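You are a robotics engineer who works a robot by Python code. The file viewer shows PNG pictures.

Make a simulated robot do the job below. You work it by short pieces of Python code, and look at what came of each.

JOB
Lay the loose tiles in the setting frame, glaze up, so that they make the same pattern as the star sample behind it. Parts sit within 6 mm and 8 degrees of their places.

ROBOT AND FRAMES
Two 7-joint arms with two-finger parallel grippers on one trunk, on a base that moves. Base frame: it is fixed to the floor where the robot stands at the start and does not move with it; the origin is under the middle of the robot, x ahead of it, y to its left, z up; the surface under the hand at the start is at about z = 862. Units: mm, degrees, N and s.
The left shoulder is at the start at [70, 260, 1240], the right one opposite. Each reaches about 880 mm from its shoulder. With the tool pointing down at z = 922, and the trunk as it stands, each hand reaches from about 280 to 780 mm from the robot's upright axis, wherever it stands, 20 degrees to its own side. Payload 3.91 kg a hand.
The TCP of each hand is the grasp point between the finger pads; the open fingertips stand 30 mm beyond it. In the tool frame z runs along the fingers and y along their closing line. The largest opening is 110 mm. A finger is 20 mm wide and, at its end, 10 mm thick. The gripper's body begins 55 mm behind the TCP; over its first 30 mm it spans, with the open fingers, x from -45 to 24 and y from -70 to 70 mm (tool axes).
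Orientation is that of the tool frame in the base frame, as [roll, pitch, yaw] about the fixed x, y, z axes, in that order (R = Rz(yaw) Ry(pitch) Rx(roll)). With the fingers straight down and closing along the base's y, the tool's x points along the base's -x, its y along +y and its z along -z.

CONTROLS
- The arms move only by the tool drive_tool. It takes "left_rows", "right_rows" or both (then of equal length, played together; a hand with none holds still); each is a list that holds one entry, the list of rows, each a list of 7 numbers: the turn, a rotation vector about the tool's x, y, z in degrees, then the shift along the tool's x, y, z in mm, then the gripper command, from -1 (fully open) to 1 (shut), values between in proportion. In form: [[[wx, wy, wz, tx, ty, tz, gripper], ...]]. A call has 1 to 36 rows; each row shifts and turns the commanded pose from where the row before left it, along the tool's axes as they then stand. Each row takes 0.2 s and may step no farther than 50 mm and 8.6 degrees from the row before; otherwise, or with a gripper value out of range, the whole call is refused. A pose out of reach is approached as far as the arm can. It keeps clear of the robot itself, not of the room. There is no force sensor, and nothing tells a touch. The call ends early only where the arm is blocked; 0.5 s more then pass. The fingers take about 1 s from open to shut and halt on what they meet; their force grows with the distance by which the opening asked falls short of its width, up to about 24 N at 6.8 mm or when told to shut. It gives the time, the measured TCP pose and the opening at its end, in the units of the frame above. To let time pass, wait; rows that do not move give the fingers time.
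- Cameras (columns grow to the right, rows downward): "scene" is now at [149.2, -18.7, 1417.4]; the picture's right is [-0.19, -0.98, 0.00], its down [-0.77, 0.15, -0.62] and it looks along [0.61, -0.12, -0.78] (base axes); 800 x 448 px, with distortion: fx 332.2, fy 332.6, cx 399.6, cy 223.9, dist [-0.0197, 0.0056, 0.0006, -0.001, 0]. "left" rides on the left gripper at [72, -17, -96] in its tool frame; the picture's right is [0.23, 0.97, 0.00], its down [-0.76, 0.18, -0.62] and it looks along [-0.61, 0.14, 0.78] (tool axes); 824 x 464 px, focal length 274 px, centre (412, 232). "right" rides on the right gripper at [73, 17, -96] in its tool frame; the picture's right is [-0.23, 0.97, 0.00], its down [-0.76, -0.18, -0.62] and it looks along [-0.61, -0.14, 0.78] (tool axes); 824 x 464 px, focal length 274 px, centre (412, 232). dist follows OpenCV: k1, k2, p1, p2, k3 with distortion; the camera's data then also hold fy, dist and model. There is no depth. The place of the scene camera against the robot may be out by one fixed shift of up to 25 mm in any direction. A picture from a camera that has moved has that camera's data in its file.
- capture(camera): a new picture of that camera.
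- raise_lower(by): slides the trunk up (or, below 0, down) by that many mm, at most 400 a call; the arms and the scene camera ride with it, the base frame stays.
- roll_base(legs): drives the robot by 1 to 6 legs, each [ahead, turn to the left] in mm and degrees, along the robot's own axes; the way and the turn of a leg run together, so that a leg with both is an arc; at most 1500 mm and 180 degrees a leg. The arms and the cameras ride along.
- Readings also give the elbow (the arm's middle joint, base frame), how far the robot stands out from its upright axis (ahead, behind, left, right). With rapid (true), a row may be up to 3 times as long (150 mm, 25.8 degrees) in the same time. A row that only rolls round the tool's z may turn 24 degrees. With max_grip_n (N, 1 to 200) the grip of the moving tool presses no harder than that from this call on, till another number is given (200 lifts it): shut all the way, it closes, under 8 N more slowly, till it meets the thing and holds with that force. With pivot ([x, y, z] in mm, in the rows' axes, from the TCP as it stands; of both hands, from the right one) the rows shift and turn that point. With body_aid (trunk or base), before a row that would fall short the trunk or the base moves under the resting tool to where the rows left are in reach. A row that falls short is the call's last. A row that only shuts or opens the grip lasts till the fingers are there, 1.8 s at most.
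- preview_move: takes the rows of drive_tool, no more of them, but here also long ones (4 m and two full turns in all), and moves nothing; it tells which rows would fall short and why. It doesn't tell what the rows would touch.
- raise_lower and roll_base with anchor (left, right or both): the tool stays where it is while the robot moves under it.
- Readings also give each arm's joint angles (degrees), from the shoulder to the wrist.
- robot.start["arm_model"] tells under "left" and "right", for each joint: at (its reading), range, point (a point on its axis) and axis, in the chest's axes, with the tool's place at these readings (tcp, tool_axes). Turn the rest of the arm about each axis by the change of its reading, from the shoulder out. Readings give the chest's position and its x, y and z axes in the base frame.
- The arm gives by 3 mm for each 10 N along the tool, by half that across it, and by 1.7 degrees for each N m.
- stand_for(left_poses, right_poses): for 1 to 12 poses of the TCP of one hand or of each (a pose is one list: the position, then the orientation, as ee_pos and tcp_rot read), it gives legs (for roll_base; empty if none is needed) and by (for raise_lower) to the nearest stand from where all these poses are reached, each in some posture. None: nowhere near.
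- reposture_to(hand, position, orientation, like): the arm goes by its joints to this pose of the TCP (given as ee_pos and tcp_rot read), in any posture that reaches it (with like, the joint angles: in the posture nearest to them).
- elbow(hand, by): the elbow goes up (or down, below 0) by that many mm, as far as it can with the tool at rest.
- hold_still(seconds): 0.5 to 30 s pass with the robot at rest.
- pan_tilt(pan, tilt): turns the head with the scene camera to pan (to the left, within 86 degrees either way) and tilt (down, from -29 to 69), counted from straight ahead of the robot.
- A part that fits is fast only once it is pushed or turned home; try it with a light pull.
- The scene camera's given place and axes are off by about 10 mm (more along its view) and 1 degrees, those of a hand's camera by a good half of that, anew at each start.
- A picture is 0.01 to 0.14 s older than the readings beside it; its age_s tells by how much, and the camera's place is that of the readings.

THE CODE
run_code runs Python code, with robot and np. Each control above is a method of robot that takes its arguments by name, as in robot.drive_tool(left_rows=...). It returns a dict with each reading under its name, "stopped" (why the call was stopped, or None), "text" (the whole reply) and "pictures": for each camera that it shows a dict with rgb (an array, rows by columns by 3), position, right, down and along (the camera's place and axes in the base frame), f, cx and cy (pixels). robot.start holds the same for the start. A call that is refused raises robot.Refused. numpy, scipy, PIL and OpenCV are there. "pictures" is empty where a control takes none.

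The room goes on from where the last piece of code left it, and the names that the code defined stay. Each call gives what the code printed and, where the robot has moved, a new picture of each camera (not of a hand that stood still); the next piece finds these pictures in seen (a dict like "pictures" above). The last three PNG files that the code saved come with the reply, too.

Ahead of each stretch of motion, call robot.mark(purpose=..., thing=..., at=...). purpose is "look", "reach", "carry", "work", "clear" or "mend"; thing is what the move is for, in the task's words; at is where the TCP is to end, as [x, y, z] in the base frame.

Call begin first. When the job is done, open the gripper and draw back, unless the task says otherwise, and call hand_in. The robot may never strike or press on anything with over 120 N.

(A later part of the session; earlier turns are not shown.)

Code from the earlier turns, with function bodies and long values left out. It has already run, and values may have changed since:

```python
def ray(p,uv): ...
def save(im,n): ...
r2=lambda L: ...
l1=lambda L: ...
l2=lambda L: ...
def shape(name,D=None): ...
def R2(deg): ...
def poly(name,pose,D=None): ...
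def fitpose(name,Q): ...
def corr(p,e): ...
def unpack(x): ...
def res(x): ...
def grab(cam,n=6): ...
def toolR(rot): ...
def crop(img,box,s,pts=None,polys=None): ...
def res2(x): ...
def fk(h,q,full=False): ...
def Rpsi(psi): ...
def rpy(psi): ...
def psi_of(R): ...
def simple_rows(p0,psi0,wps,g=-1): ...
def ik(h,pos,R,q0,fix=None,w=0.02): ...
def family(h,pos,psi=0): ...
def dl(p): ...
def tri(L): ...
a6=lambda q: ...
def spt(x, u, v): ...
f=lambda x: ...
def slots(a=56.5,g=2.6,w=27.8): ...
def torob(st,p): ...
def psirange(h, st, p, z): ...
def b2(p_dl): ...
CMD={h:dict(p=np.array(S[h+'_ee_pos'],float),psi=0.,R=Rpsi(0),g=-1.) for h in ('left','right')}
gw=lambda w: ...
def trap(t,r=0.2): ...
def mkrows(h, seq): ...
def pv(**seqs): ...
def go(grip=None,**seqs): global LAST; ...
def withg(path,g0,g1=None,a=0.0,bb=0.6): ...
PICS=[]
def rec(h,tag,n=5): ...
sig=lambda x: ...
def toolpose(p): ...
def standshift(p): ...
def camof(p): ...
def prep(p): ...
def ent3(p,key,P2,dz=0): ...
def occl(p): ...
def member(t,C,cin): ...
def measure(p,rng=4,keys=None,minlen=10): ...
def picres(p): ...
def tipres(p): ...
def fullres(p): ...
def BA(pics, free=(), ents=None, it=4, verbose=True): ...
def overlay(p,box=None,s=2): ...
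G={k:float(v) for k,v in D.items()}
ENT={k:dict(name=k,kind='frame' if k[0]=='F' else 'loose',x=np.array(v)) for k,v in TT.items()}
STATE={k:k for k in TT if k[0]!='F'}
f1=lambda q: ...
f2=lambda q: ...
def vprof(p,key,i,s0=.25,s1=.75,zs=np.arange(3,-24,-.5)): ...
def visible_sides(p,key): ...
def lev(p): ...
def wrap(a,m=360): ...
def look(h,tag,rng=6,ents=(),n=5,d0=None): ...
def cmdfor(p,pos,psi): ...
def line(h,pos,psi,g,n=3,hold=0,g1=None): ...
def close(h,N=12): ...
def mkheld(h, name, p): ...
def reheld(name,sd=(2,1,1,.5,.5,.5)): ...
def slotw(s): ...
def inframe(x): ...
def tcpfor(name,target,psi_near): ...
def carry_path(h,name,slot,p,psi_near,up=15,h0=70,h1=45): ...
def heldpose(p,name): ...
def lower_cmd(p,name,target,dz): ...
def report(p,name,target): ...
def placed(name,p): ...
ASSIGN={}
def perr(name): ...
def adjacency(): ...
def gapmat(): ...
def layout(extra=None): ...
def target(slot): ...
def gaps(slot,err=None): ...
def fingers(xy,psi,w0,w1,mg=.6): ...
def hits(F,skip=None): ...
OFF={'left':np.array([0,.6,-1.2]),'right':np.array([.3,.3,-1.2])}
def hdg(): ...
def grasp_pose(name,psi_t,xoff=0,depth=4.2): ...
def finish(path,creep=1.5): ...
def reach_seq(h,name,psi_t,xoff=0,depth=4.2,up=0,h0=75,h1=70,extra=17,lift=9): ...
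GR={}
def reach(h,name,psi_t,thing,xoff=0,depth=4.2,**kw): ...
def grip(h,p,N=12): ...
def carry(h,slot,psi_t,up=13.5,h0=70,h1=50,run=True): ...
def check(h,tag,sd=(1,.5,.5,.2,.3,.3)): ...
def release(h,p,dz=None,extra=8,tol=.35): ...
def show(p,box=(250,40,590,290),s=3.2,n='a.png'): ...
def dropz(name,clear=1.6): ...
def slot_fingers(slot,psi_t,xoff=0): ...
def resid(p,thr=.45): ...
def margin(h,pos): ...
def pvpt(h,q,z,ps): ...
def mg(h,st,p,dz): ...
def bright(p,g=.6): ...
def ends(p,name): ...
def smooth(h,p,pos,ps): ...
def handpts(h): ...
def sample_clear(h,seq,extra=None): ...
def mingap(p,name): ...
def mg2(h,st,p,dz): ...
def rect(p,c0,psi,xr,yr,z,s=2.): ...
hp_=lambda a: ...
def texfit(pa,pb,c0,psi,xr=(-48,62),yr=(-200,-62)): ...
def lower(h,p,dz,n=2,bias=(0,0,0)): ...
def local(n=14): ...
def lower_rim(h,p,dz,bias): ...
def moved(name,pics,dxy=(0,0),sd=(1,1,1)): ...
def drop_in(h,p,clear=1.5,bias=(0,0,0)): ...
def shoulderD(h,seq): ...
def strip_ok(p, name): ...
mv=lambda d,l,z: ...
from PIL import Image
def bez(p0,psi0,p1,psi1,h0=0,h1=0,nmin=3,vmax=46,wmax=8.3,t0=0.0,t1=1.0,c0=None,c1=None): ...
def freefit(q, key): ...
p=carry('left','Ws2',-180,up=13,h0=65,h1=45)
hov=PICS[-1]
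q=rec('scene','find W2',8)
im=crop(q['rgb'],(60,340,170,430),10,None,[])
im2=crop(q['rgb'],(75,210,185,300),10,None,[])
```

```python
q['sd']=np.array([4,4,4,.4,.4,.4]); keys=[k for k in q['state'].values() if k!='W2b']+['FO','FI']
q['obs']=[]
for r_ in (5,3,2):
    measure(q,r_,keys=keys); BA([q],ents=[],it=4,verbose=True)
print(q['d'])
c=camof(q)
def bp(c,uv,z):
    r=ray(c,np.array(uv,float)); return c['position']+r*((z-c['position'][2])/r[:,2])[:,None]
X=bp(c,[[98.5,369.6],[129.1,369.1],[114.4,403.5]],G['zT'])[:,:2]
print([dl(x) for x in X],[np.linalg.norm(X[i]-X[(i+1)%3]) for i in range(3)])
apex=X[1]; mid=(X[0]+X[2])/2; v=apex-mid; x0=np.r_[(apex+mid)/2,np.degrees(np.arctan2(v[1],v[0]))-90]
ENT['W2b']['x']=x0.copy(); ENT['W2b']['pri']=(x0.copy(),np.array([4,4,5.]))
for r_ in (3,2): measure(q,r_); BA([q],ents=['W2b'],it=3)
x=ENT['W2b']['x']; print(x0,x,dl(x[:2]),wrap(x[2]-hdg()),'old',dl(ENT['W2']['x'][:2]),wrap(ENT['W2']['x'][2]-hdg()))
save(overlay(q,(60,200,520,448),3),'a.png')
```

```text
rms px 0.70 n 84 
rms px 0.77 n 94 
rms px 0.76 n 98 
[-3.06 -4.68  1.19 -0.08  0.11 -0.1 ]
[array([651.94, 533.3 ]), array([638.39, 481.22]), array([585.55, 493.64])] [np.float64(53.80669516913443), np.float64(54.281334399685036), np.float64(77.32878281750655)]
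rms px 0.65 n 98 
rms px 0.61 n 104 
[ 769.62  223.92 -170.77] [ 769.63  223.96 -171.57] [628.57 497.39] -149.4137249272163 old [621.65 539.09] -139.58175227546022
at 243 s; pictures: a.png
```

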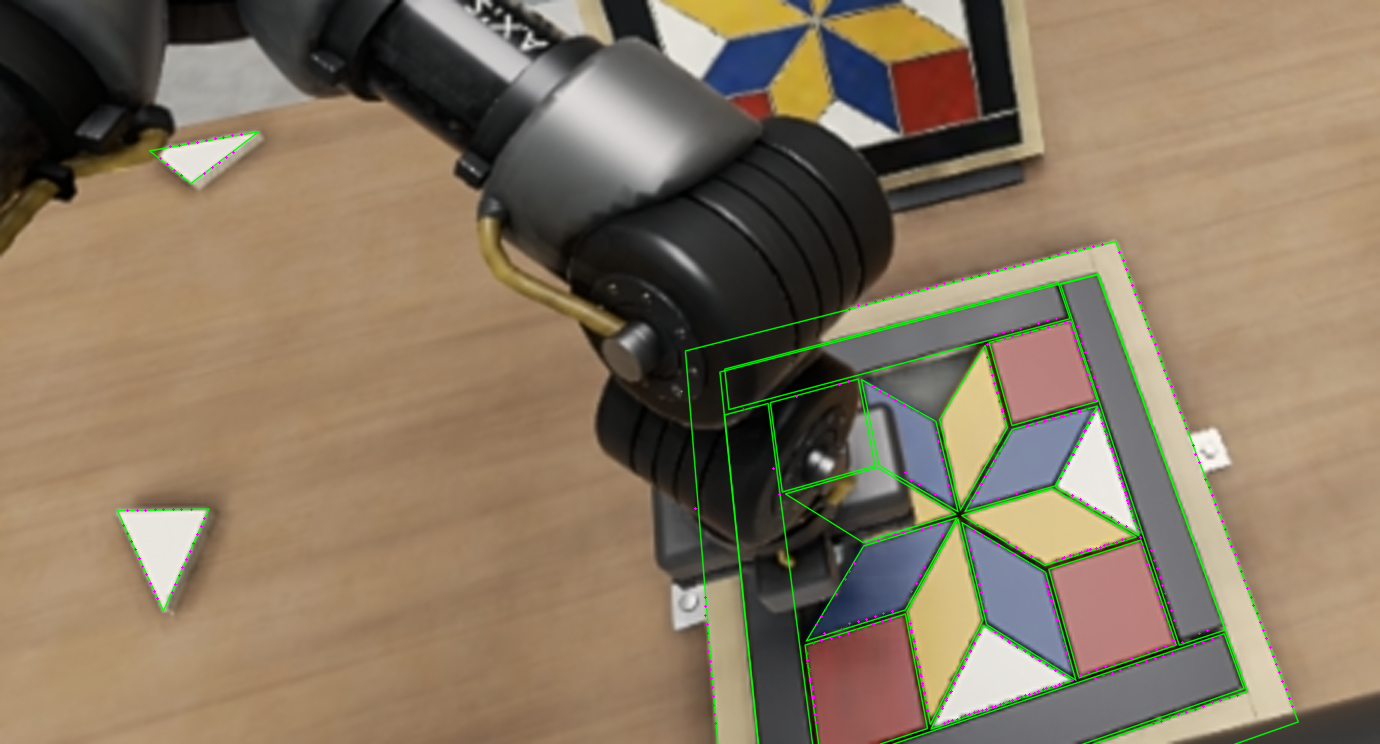

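```python
PICS.remove(q) if False else PICS.pop([i for i,p_ in enumerate(PICS) if p_ is q][0])
x=ENT['W2b']['x']; ENT['W2b']['pri']=(x.copy(),np.array([2.5,2.5,2.]))
def reach(h,name,psi_t,thing,xoff=0,depth=4.2,purpose='reach',**kw):
    s=reach_seq(h,name,psi_t,xoff,depth,**kw); t=pv(**{h:s}); GR[h]=(name,psi_t,xoff,depth,thing)
    cl=sample_clear(h,s); print('  sample clearance',cl,'wrist-shoulder',shoulderD(h,s)); t=t if shoulderD(h,s)[0]>=298 else 'too near'
    if 'every' not in t or cl<15: raise RuntimeError(t)
    robot.mark(purpose=purpose,thing=thing,at=s[-1][0].tolist()); go(**{h:s})
    p=look(h,'at '+name,ents=[STATE[name]],rng=8); pos,ps=grasp_pose(name,psi_t,xoff,depth); t,pm=lev(p)
    print('  to do (hand axes)',np.r_[R2(-ps)@(pos-t)[:2],pos[2]-t[2],wrap(ps-pm)]); return p
OFF['left']=np.array([-0.3,1.6,2.4]); ARC=np.array([35,-10.])
p=reach('left','W2',-149,'slipped white triangle tile',depth=6.4,purpose='mend',h0=35,h1=65,lift=0,extra=20); show(p); ARC=np.zeros(2)
```

```text
W2 grasp at [769.63 223.96 883.46] psi -171.6 finger hits []
  sample clearance 114.5 wrist-shoulder (335, 413)
left t 246.7 pos [769.5, 222.1, 882.9] dpos [-0.4 -0.3  1.8] drot [-0.11  0.08 -0.23] psi -171.6 w 58.3 j [86, 65, -123, 116, -57, -16, -9]
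look left at W2 edges 4 rms 0.22 tcp [768.83 222.94 883.08] psi -171.83 | vs cmd [-1.1   0.58  2.02] -0.26 | vs ee [-0.67  0.84  0.18]
  to do (hand axes) [-0.89 -1.16  0.38  0.35]
at 247 s; pictures: scene, left, a.png
```

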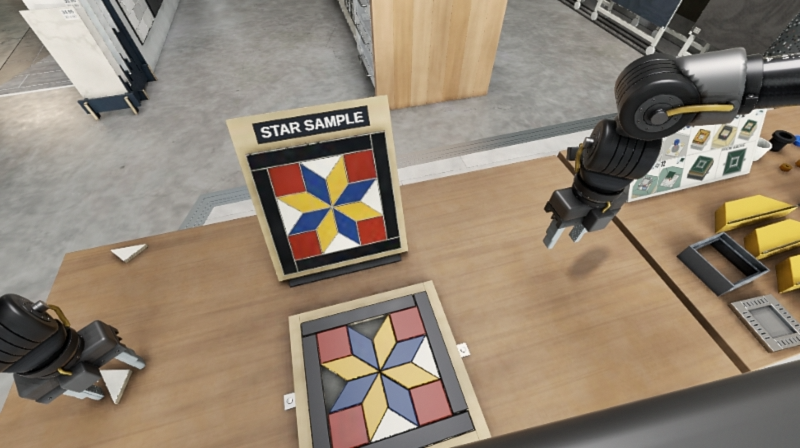

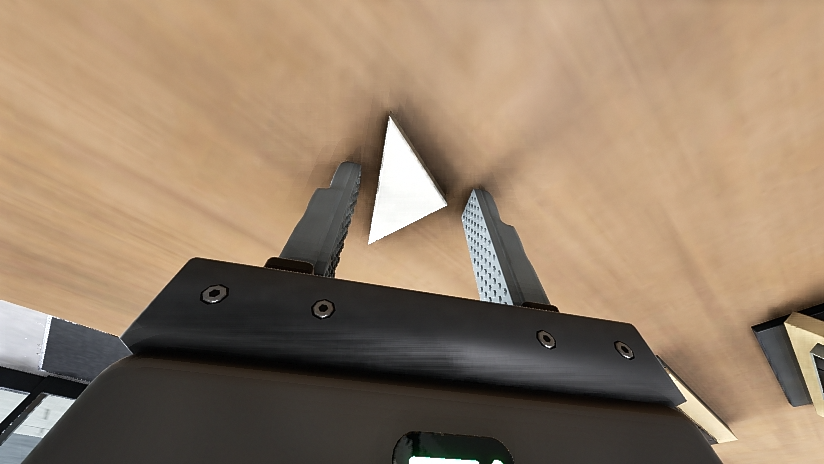

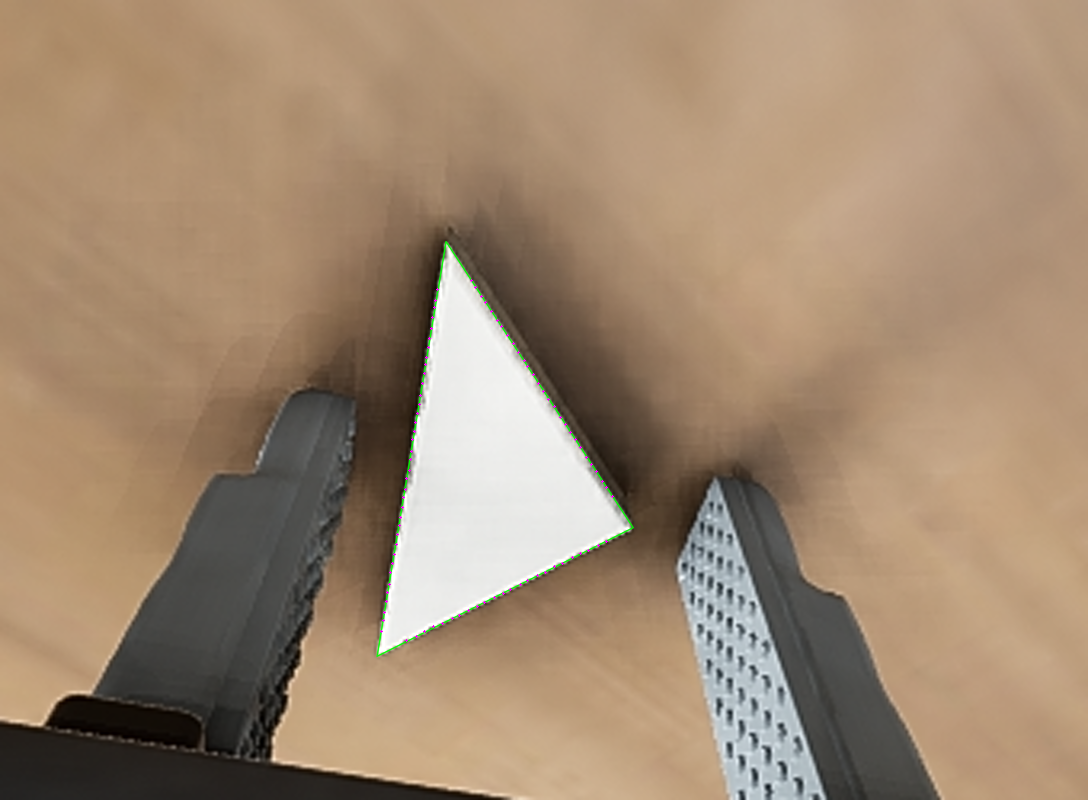

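```python
p=grip('left',p,N=14); k=STATE['W2']; print(freefit(p,k))
c=CMD['left']; go(left=[(c['p']+[0,0,4],c['psi'],1.),(c['p']+[0,0,12],c['psi'],1.)])
p=rec('left','lifted W2'); prep(p); measure(p,3); print(freefit(p,k)); resid(p); show(p); PICS.pop()
```

```text
left t 248.1 pos [769.4, 222.5, 882.7] dpos [-0.5  0.1  1.6] drot [-0.11  0.08 -0.23] psi -171.6 w 36.8 j [86, 65, -123, 116, -57, -17, -9]
  held [ -1.01  -0.22  -0.19 -22.97   0.02  -0.01] edges [0, 1, 2] rms 0.18 vs cmd [-1.14  0.95  1.76]
(array([ -0.95,  -0.22,  -0.24, -23.04,   0.03,  -0.03]), 3)
left t 248.9 pos [769.7, 222.7, 894.3] dpos [-0.2  0.3  1.2] drot [-0.11  0.08 -0.23] psi -171.6 w 36.8 j [88, 66, -122, 118, -59, -16, -8]
(array([ -0.93,  -0.21,  -0.26, -23.01,   0.03,  -0.03]), 3)
[('FO', 3, 0.8), ('FO', 3, 1.2)]
at 249 s; pictures: scene, left, a.png
```

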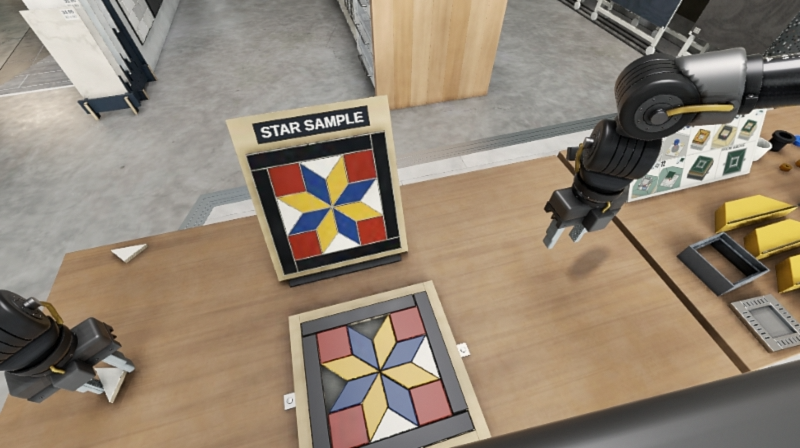

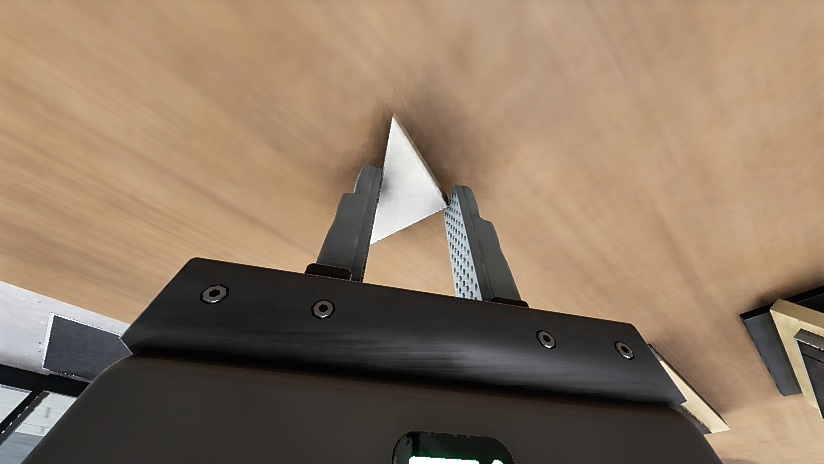

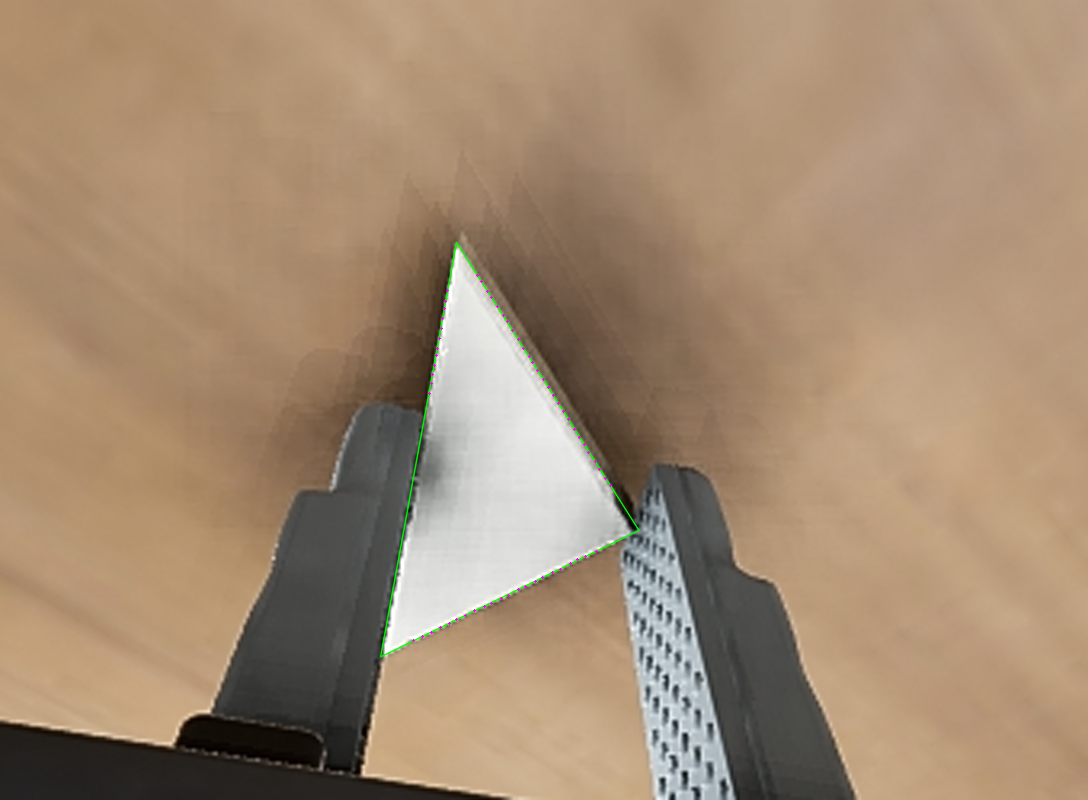

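```python
ARC=np.array([25,-8.]); OFF['left']=np.array([-1.1,1.4,2.1])
p=carry('left','Ws2',-180,up=13.5,h0=35,h1=32); show(p); ARC=np.zeros(2)
```

```text
sample clearance 118.4 wrist-shoulder (330, 405)
left t 252.5 pos [526.2, -70.7, 908.1] dpos [ 0.2 -0.2  1.9] drot [ 0.09 -0.04 -0.  ] psi -201.8 w 36.8 j [84, -4, -120, 128, -70, -23, 45]
look left hover W2 edges 50 rms 0.49 tcp [524.7  -69.66 908.15] psi 158.24 | vs cmd [-1.29  0.86  1.93] 0.04 | vs ee [-1.5   1.04  0.05]
  own resid [-0.1  0.   0.  -0.1  0.1  0.1]
W2 err in frame [-0.01 -0.55  0.01] height above seat 13.34 in hand [ -0.94  -0.21  -0.22 -22.96   0.04  -0.05]
  target shift [0.03 0.57 0.16] gaps {'Ys1*': [1.5, 1.8], 'Bs2*': [1.6, 1.7], 'Ks2*': [2.3, 2.5]} held edges [0, 1, 2]
  fingers over ['K2', 'B3', 'Y2'] tips above glaze edge 6.3
at 253 s; pictures: scene, left, a.png
```

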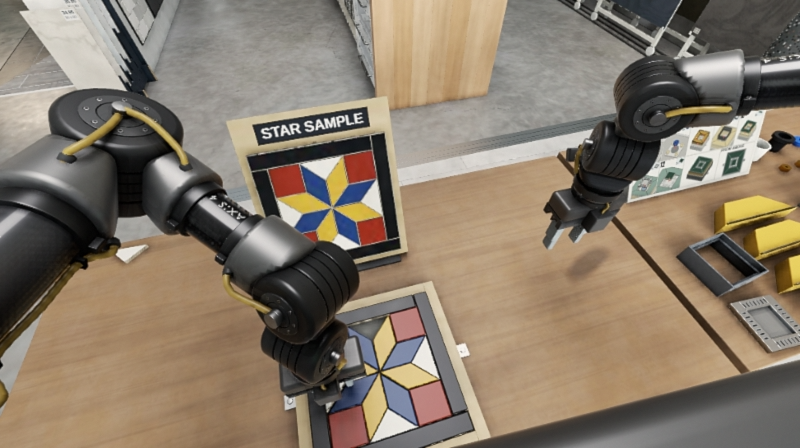

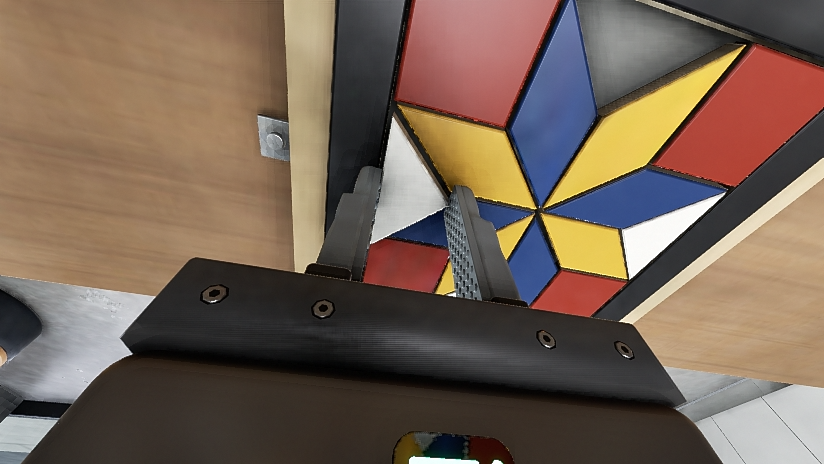

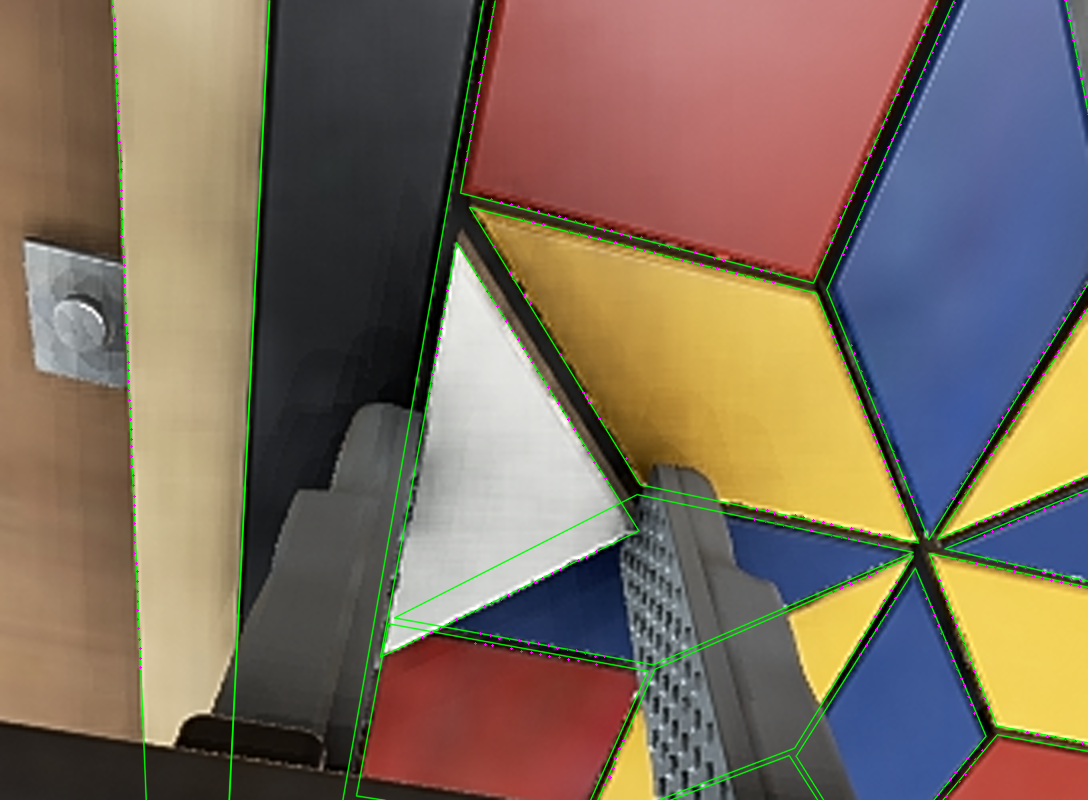

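```python
p=drop_in('left',p,clear=1.3); show(p)
```

```text
left t 253.3 pos [527.0, -67.9, 902.3] dpos [0.9 2.4 1.1] drot [-0.13 -0.06  0.11] psi -201.7 w 36.8 j [83, -4, -120, 128, -70, -23, 44]
look left down W2 edges 48 rms 0.51 tcp [525.35 -68.68 903.18] psi 158.29 | vs cmd [-0.78  1.61  2.01] 0.00 | vs ee [-1.65 -0.78  0.88]
  own resid [-0.1  0.   0.  -0.1 -0.   0.1]
W2 err in frame [0.2  0.59 0.03] height above seat 8.37 in hand [ -0.92  -0.22  -0.25 -22.96   0.07  -0.06]
  target shift [0.02 0.57 0.16] gaps {'Ys1*': [2.2, 2.4], 'Bs2*': [2.5, 2.7], 'Ks2*': [1.2, 1.4]} held edges [0, 1, 2]
  fingers over ['K2', 'B3', 'Y2'] tips above glaze edge 1.3
left t 254.1 pos [526.9, -68.1, 902.1] dpos [0.8 2.2 0.9] drot [-0.04 -0.09  0.11] psi -201.7 w 45.9 j [83, -4, -120, 128, -70, -23, 44]
look left open W2 edges 51 rms 0.51 tcp [525.32 -68.86 903.03] psi 158.31 | vs cmd [-0.8   1.42  1.86] 0.02 | vs ee [-1.58 -0.76  0.93]
  PLACED W2 Ws2 [ 0.21  0.49 -0.15] gaps {'Ys1*': [1.5, 2.1], 'Bs2*': [2.0, 2.4], 'Ks2*': [2.1, 1.9]} edges [0, 1, 2] own rms 0.11
at 254 s; pictures: scene, left, a.png
```

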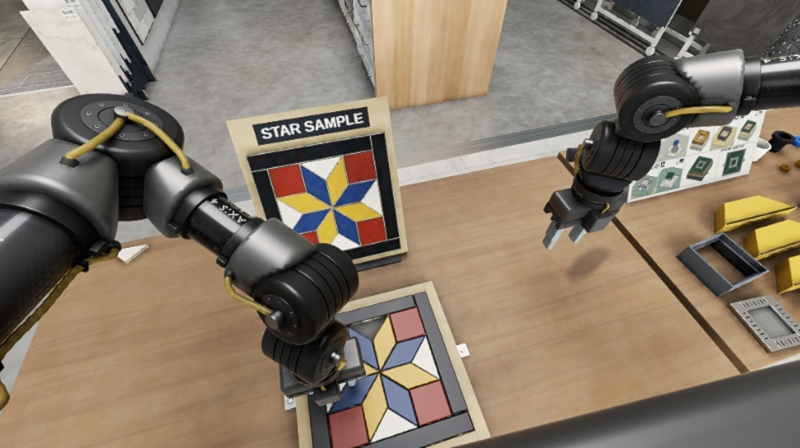

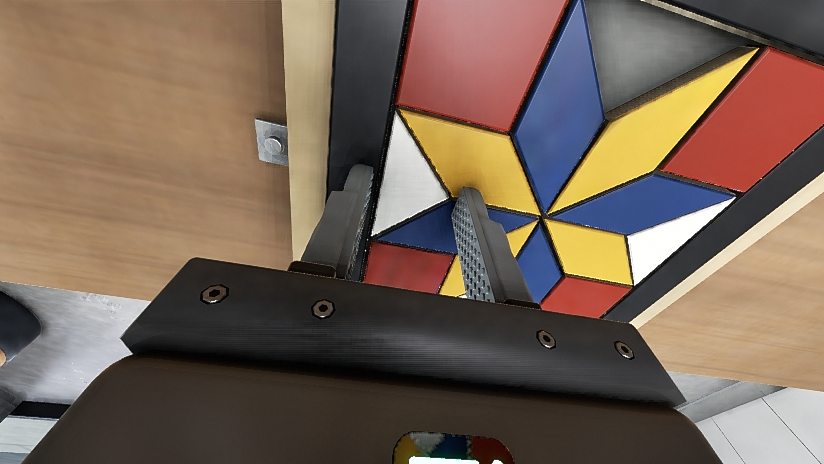

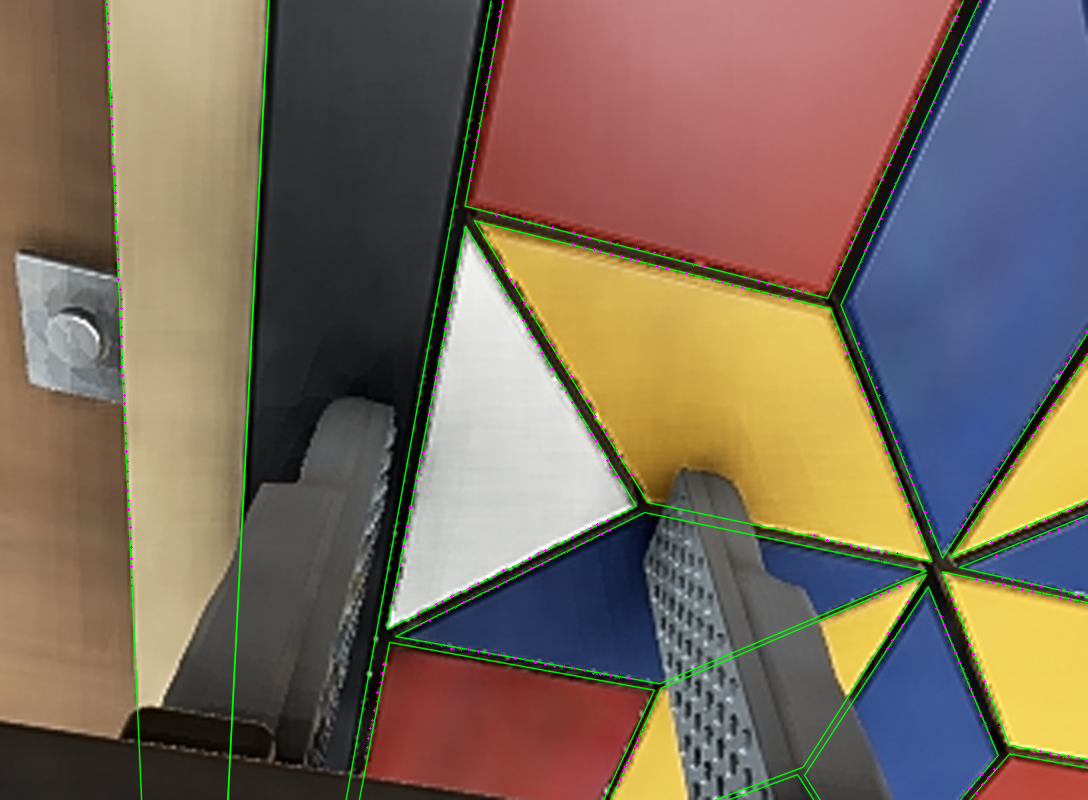

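```python
OFF['left']=np.array([-0.8,1.3,2.6]); ARC=np.array([0,0.])
s=reach_seq('left','W1',-92.5,depth=6.5,h0=45,h1=70); print(len(s),pv(left=s),sample_clear('left',s),shoulderD('left',s))
p=reach('left','W1',-92.5,'white triangle tile',depth=6.5,h0=45,h1=70); show(p)
```

```text
W1 grasp at [1042.14  158.91  883.36] psi -114.6 finger hits []
24 every row is in reach 71.4 (343, 658)
W1 grasp at [1042.14  158.91  883.36] psi -114.6 finger hits []
  sample clearance 71.4 wrist-shoulder (343, 658)
left t 259.2 pos [1042.4, 158.1, 883.5] dpos [-0.5  0.5  2.7] drot [0.22 0.01 0.02] psi -114.6 w 55.0 j [80, 25, -134, 25, -56, 37, 17]
look left at W1 edges 13 rms 0.55 tcp [1042.57  158.69  883.56] psi -114.54 | vs cmd [-0.37  1.08  2.8 ] 0.08 | vs ee [0.17 0.59 0.06]
  to do (hand axes) [-0.02 -1.28 -0.2  -0.17]
at 259 s; pictures: scene, left, a.png
```

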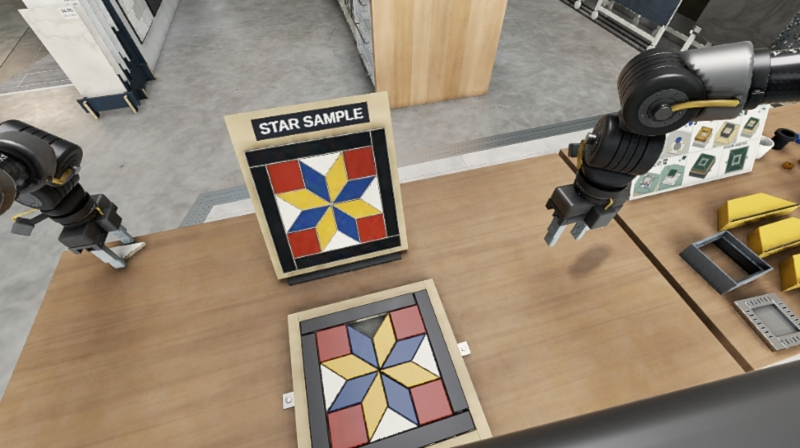

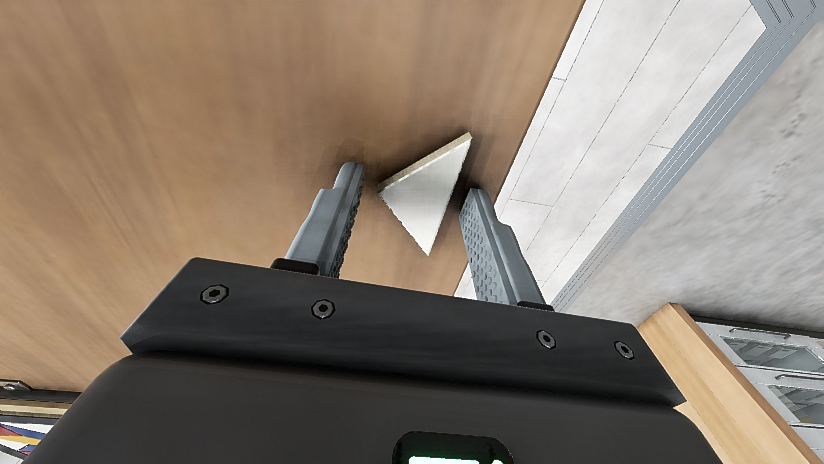

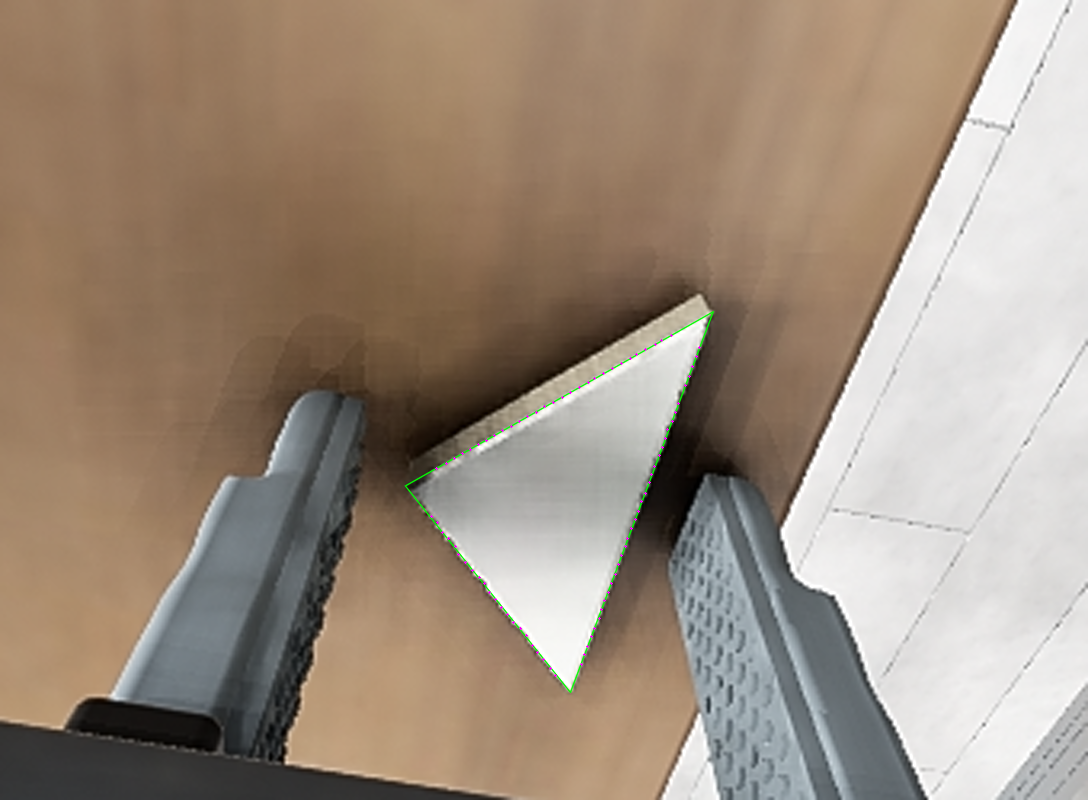

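```python
p=grip('left',p,N=14); k=STATE['W1']; print(freefit(p,k)); show(p)
OFF['left']=np.array([0.1,0.8,2.3])
for a in ((0,0),(-30,15),(-50,25)):
    ARC=np.array(a,float); print(a,carry('left','Ws0',-90,up=13.5,h0=45,h1=40,dry=True))
```

```text
left t 260.6 pos [1042.3, 158.0, 883.2] dpos [-0.6  0.4  2.4] drot [-0.03 -0.31  0.02] psi -114.6 w 37.1 j [81, 26, -132, 26, -56, 35, 17]
  held [  -0.08   -0.41 -179.9   -23.05    0.     -0.12] edges [0, 1, 2] rms 0.38 vs cmd [-0.53  0.92  2.16]
(array([  -0.17,   -0.43, -179.87,  -22.87,   -0.  ,   -0.16]), 3)
  sample clearance 15.5 wrist-shoulder (424, 655)
(0, 0) (24, 'every row is in reach')
  sample clearance 37.7 wrist-shoulder (404, 655)
(-30, 15) (24, 'every row is in reach')
  sample clearance 56.5 wrist-shoulder (389, 655)
(-50, 25) (24, 'every row is in reach')
at 261 s; pictures: scene, left, a.png
```

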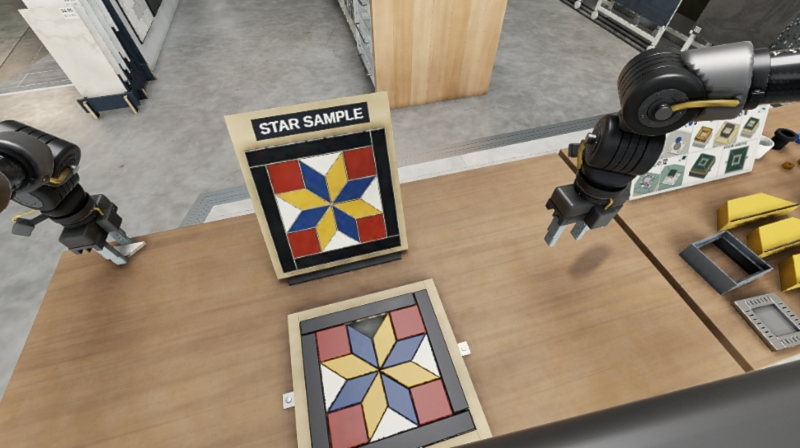

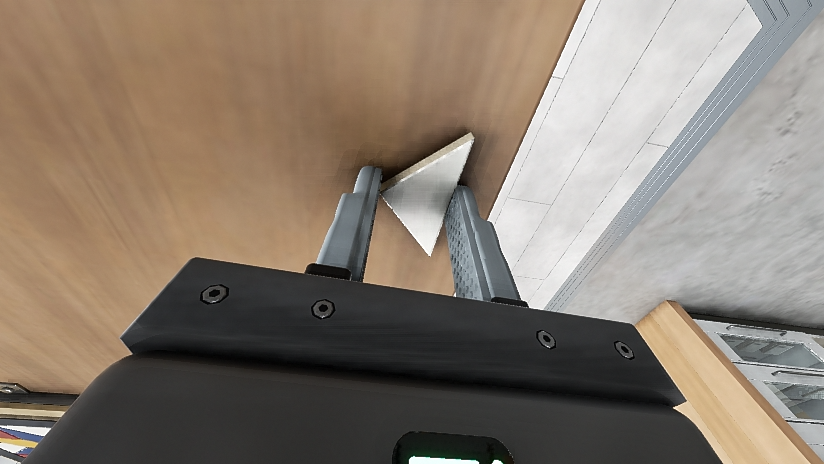

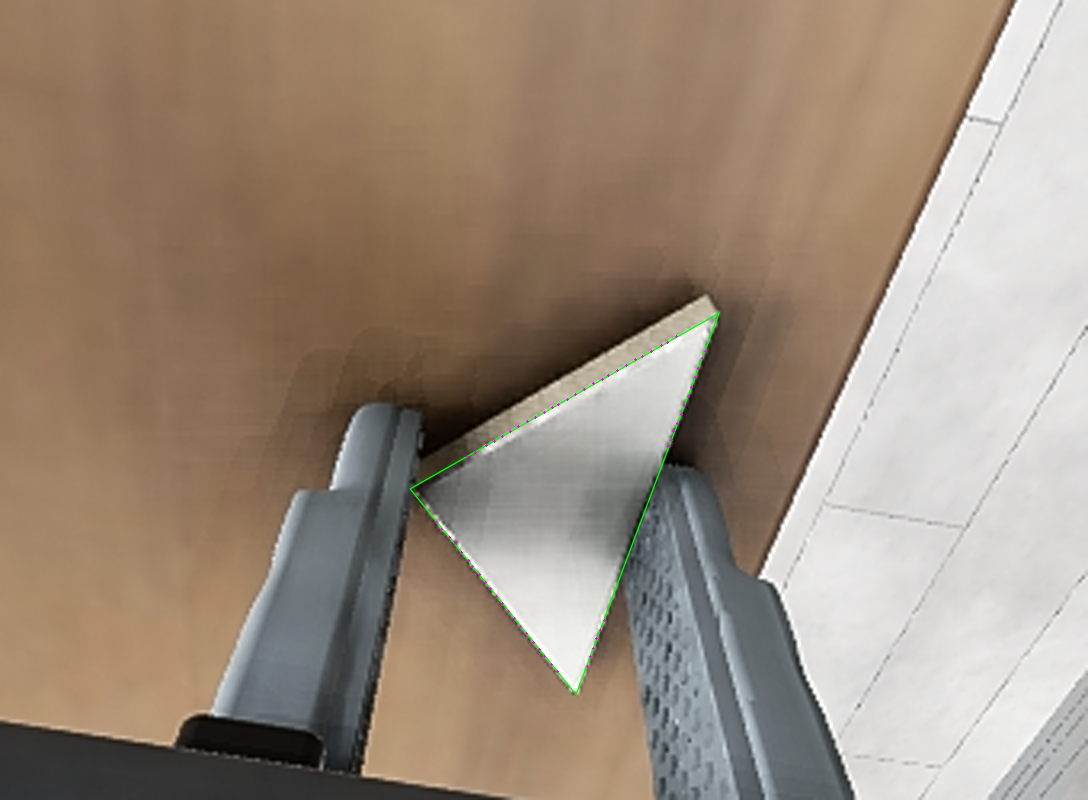

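```python
ARC=np.array([-40,20.])
p=carry('left','Ws0',-90,up=13.5,h0=50,h1=40); show(p); ARC=np.zeros(2)
```

```text
sample clearance 47.5 wrist-shoulder (396, 655)
left t 265.8 pos [569.2, -169.6, 908.7] dpos [0.4 0.4 2.6] drot [-0.19  0.08 -0.27] psi -112.1 w 37.1 j [85, -5, -112, 107, -71, -11, 116]
look left hover W1 edges 50 rms 0.73 tcp [ 568.87 -169.55  908.95] psi -112.30 | vs cmd [0.1  0.43 2.85] -0.17 | vs ee [-0.33  0.05  0.25]
  own resid [0.  0.1 0.1 0.1 0.1 0. ]
W1 err in frame [ 0.15 -0.37 -0.16] height above seat 14.08 in hand [  -0.12   -0.4  -179.9   -23.01    0.03   -0.21]
  target shift [1.11 0.26 0.12] gaps {'Bs0*': [2.0, 2.8], 'Ys7*': [1.9, 1.6], 'Ks0*': [1.7, 1.5]} held edges [0, 1, 2]
  fingers over ['K1', 'B2', 'Y1'] tips above glaze edge 7.1
at 266 s; pictures: scene, left, a.png
```

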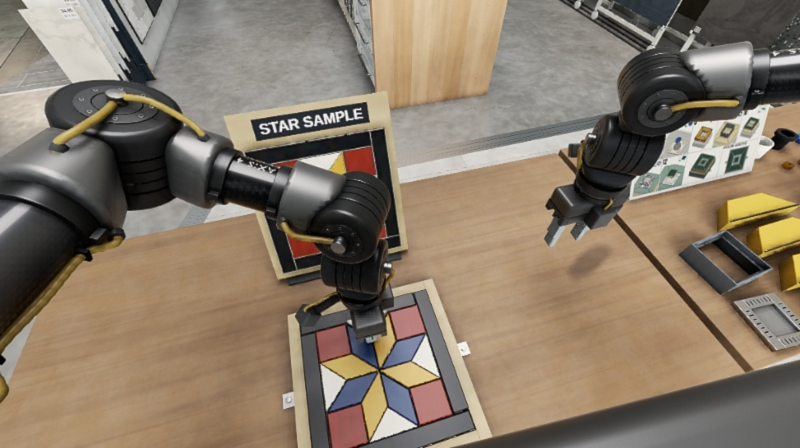

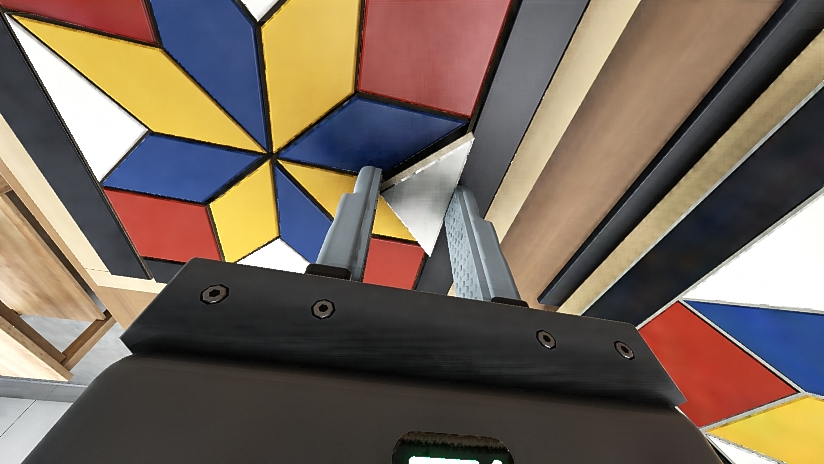

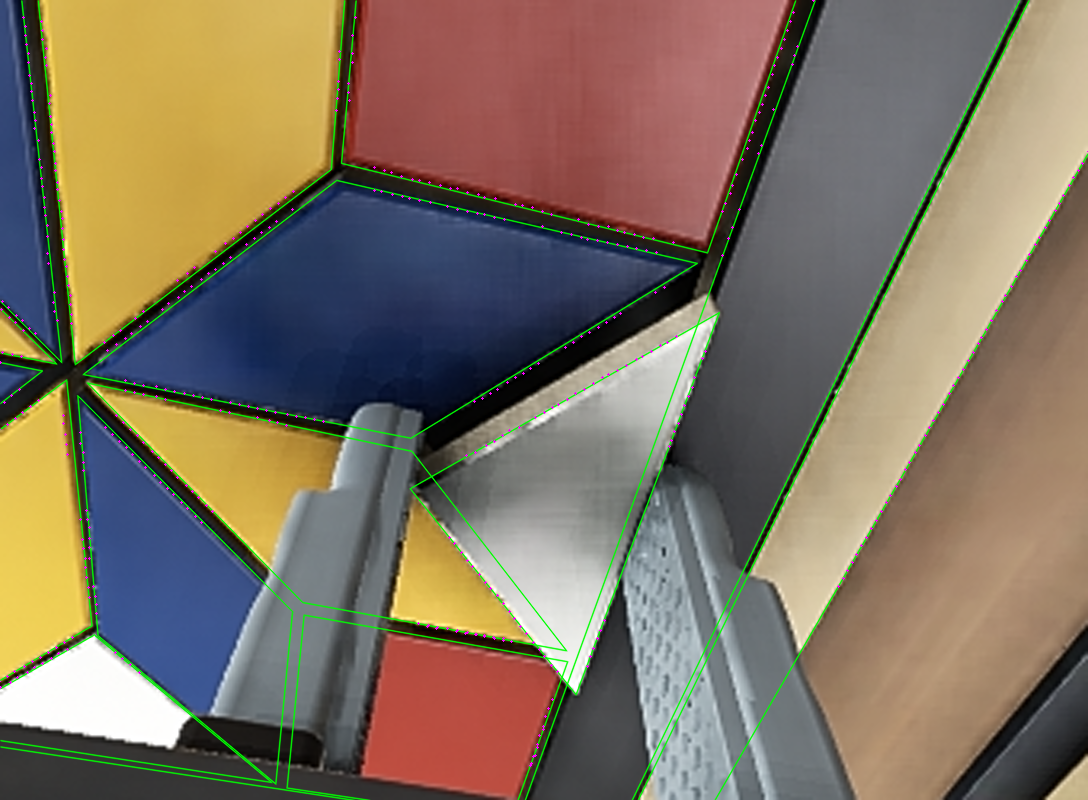

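```python
p=drop_in('left',p,clear=1.3); show(p)
```

```text
left t 266.7 pos [567.6, -167.5, 902.9] dpos [-1.2  2.1  2.5] drot [-0.19  0.08 -0.44] psi -112.0 w 37.1 j [84, -5, -112, 107, -70, -12, 116]
look left down W1 edges 50 rms 0.73 tcp [ 568.28 -168.69  903.13] psi -112.31 | vs cmd [-0.49  0.88  2.73] -0.35 | vs ee [ 0.68 -1.19  0.23]
  own resid [-0.1  0.1  0.1  0.1  0.1  0. ]
W1 err in frame [-0.68  0.2  -0.21] height above seat 8.27 in hand [  -0.14   -0.39 -179.92  -23.      0.05   -0.28]
  target shift [1.1  0.26 0.12] gaps {'Bs0*': [1.0, 1.8], 'Ys7*': [1.6, 1.4], 'Ks0*': [2.5, 2.3]} held edges [0, 1, 2]
  fingers over ['K1', 'B2', 'Y1'] tips above glaze edge 1.3
left t 267.6 pos [568.4, -169.6, 902.0] dpos [-0.7  0.3  1.6] drot [ 0.19 -0.07 -0.09] psi -111.8 w 45.7 j [84, -6, -112, 106, -71, -12, 116]
look left open W1 edges 50 rms 0.77 tcp [ 567.95 -169.56  902.54] psi -111.86 | vs cmd [-1.2   0.33  2.14] -0.06 | vs ee [-0.45  0.04  0.54]
  PLACED W1 Ws0 [-0.04 -0.39  0.47] gaps {'Bs0*': [1.4, 1.7], 'Ys7*': [1.1, 0.4], 'Ks0*': [2.6, 3.1]} edges [0, 1, 2] own rms 0.09
at 268 s; pictures: scene, left, a.png
```

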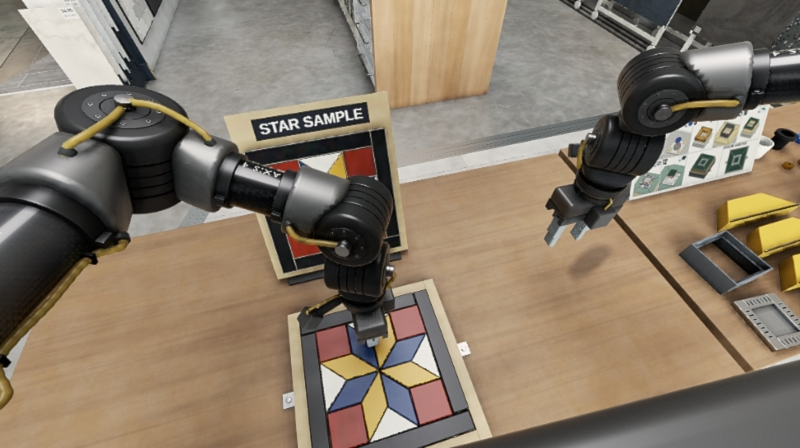

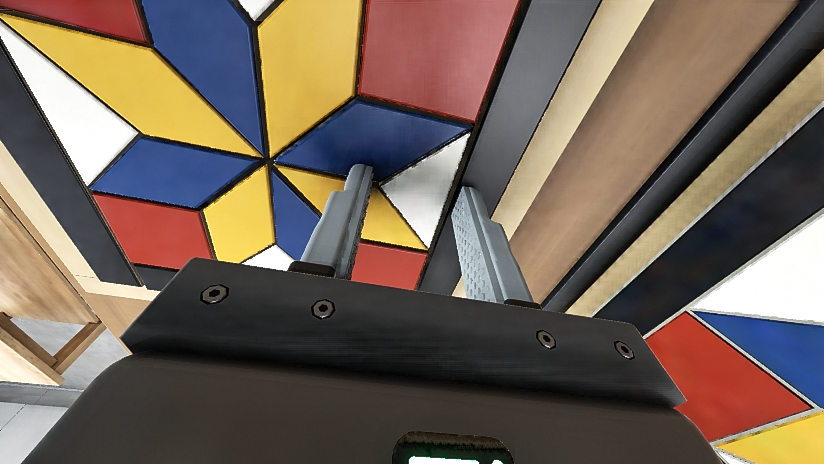

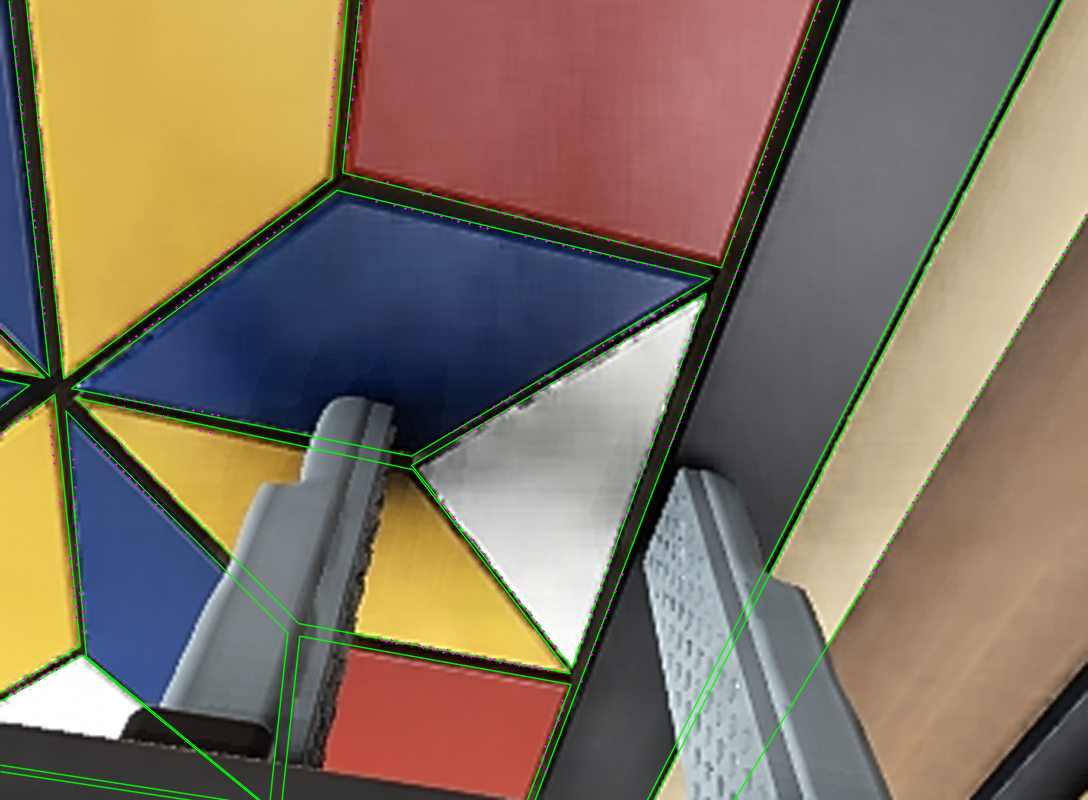

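```python
c=CMD['left']; pos=np.r_[b2([620,320]),1005]; ps=-100+hdg()
s=[(c['p']+[0,0,9],c['psi'],c['g'])]+withg(bez(c['p']+[0,0,9],c['psi'],pos,ps,80,0,nmin=7,t0=.1),c['g'],-1.,.2,.8)
t=pv(left=s); print(len(s),t,sample_clear('left',s),shoulderD('left',s))
assert 'every' in t and sample_clear('left',s)>25 and shoulderD('left',s)[0]>=300
robot.mark(purpose='clear',thing='finished tile pattern in the setting frame',at=pos.tolist()); go(left=s)
p=look('left','final'); save(overlay(p,(150,100,700,400),2.6),'a.png')
```

```text
12 every row is in reach 102.5 (316, 442)
left t 270.3 pos [694.4, 64.3, 1008.7] dpos [-0.5  1.4  3.7] drot [-0.14 -0.03 -0.45] psi -122.2 w 110.1 j [103, 39, -117, 138, -70, -7, 90]
look left final edges 8 rms 0.57 tcp [ 695.45   63.27 1009.03] psi -122.53 | vs cmd [0.57 0.41 4.03] -0.38 | vs ee [ 1.05 -1.03  0.33]
at 270 s; pictures: scene, left, a.png
```

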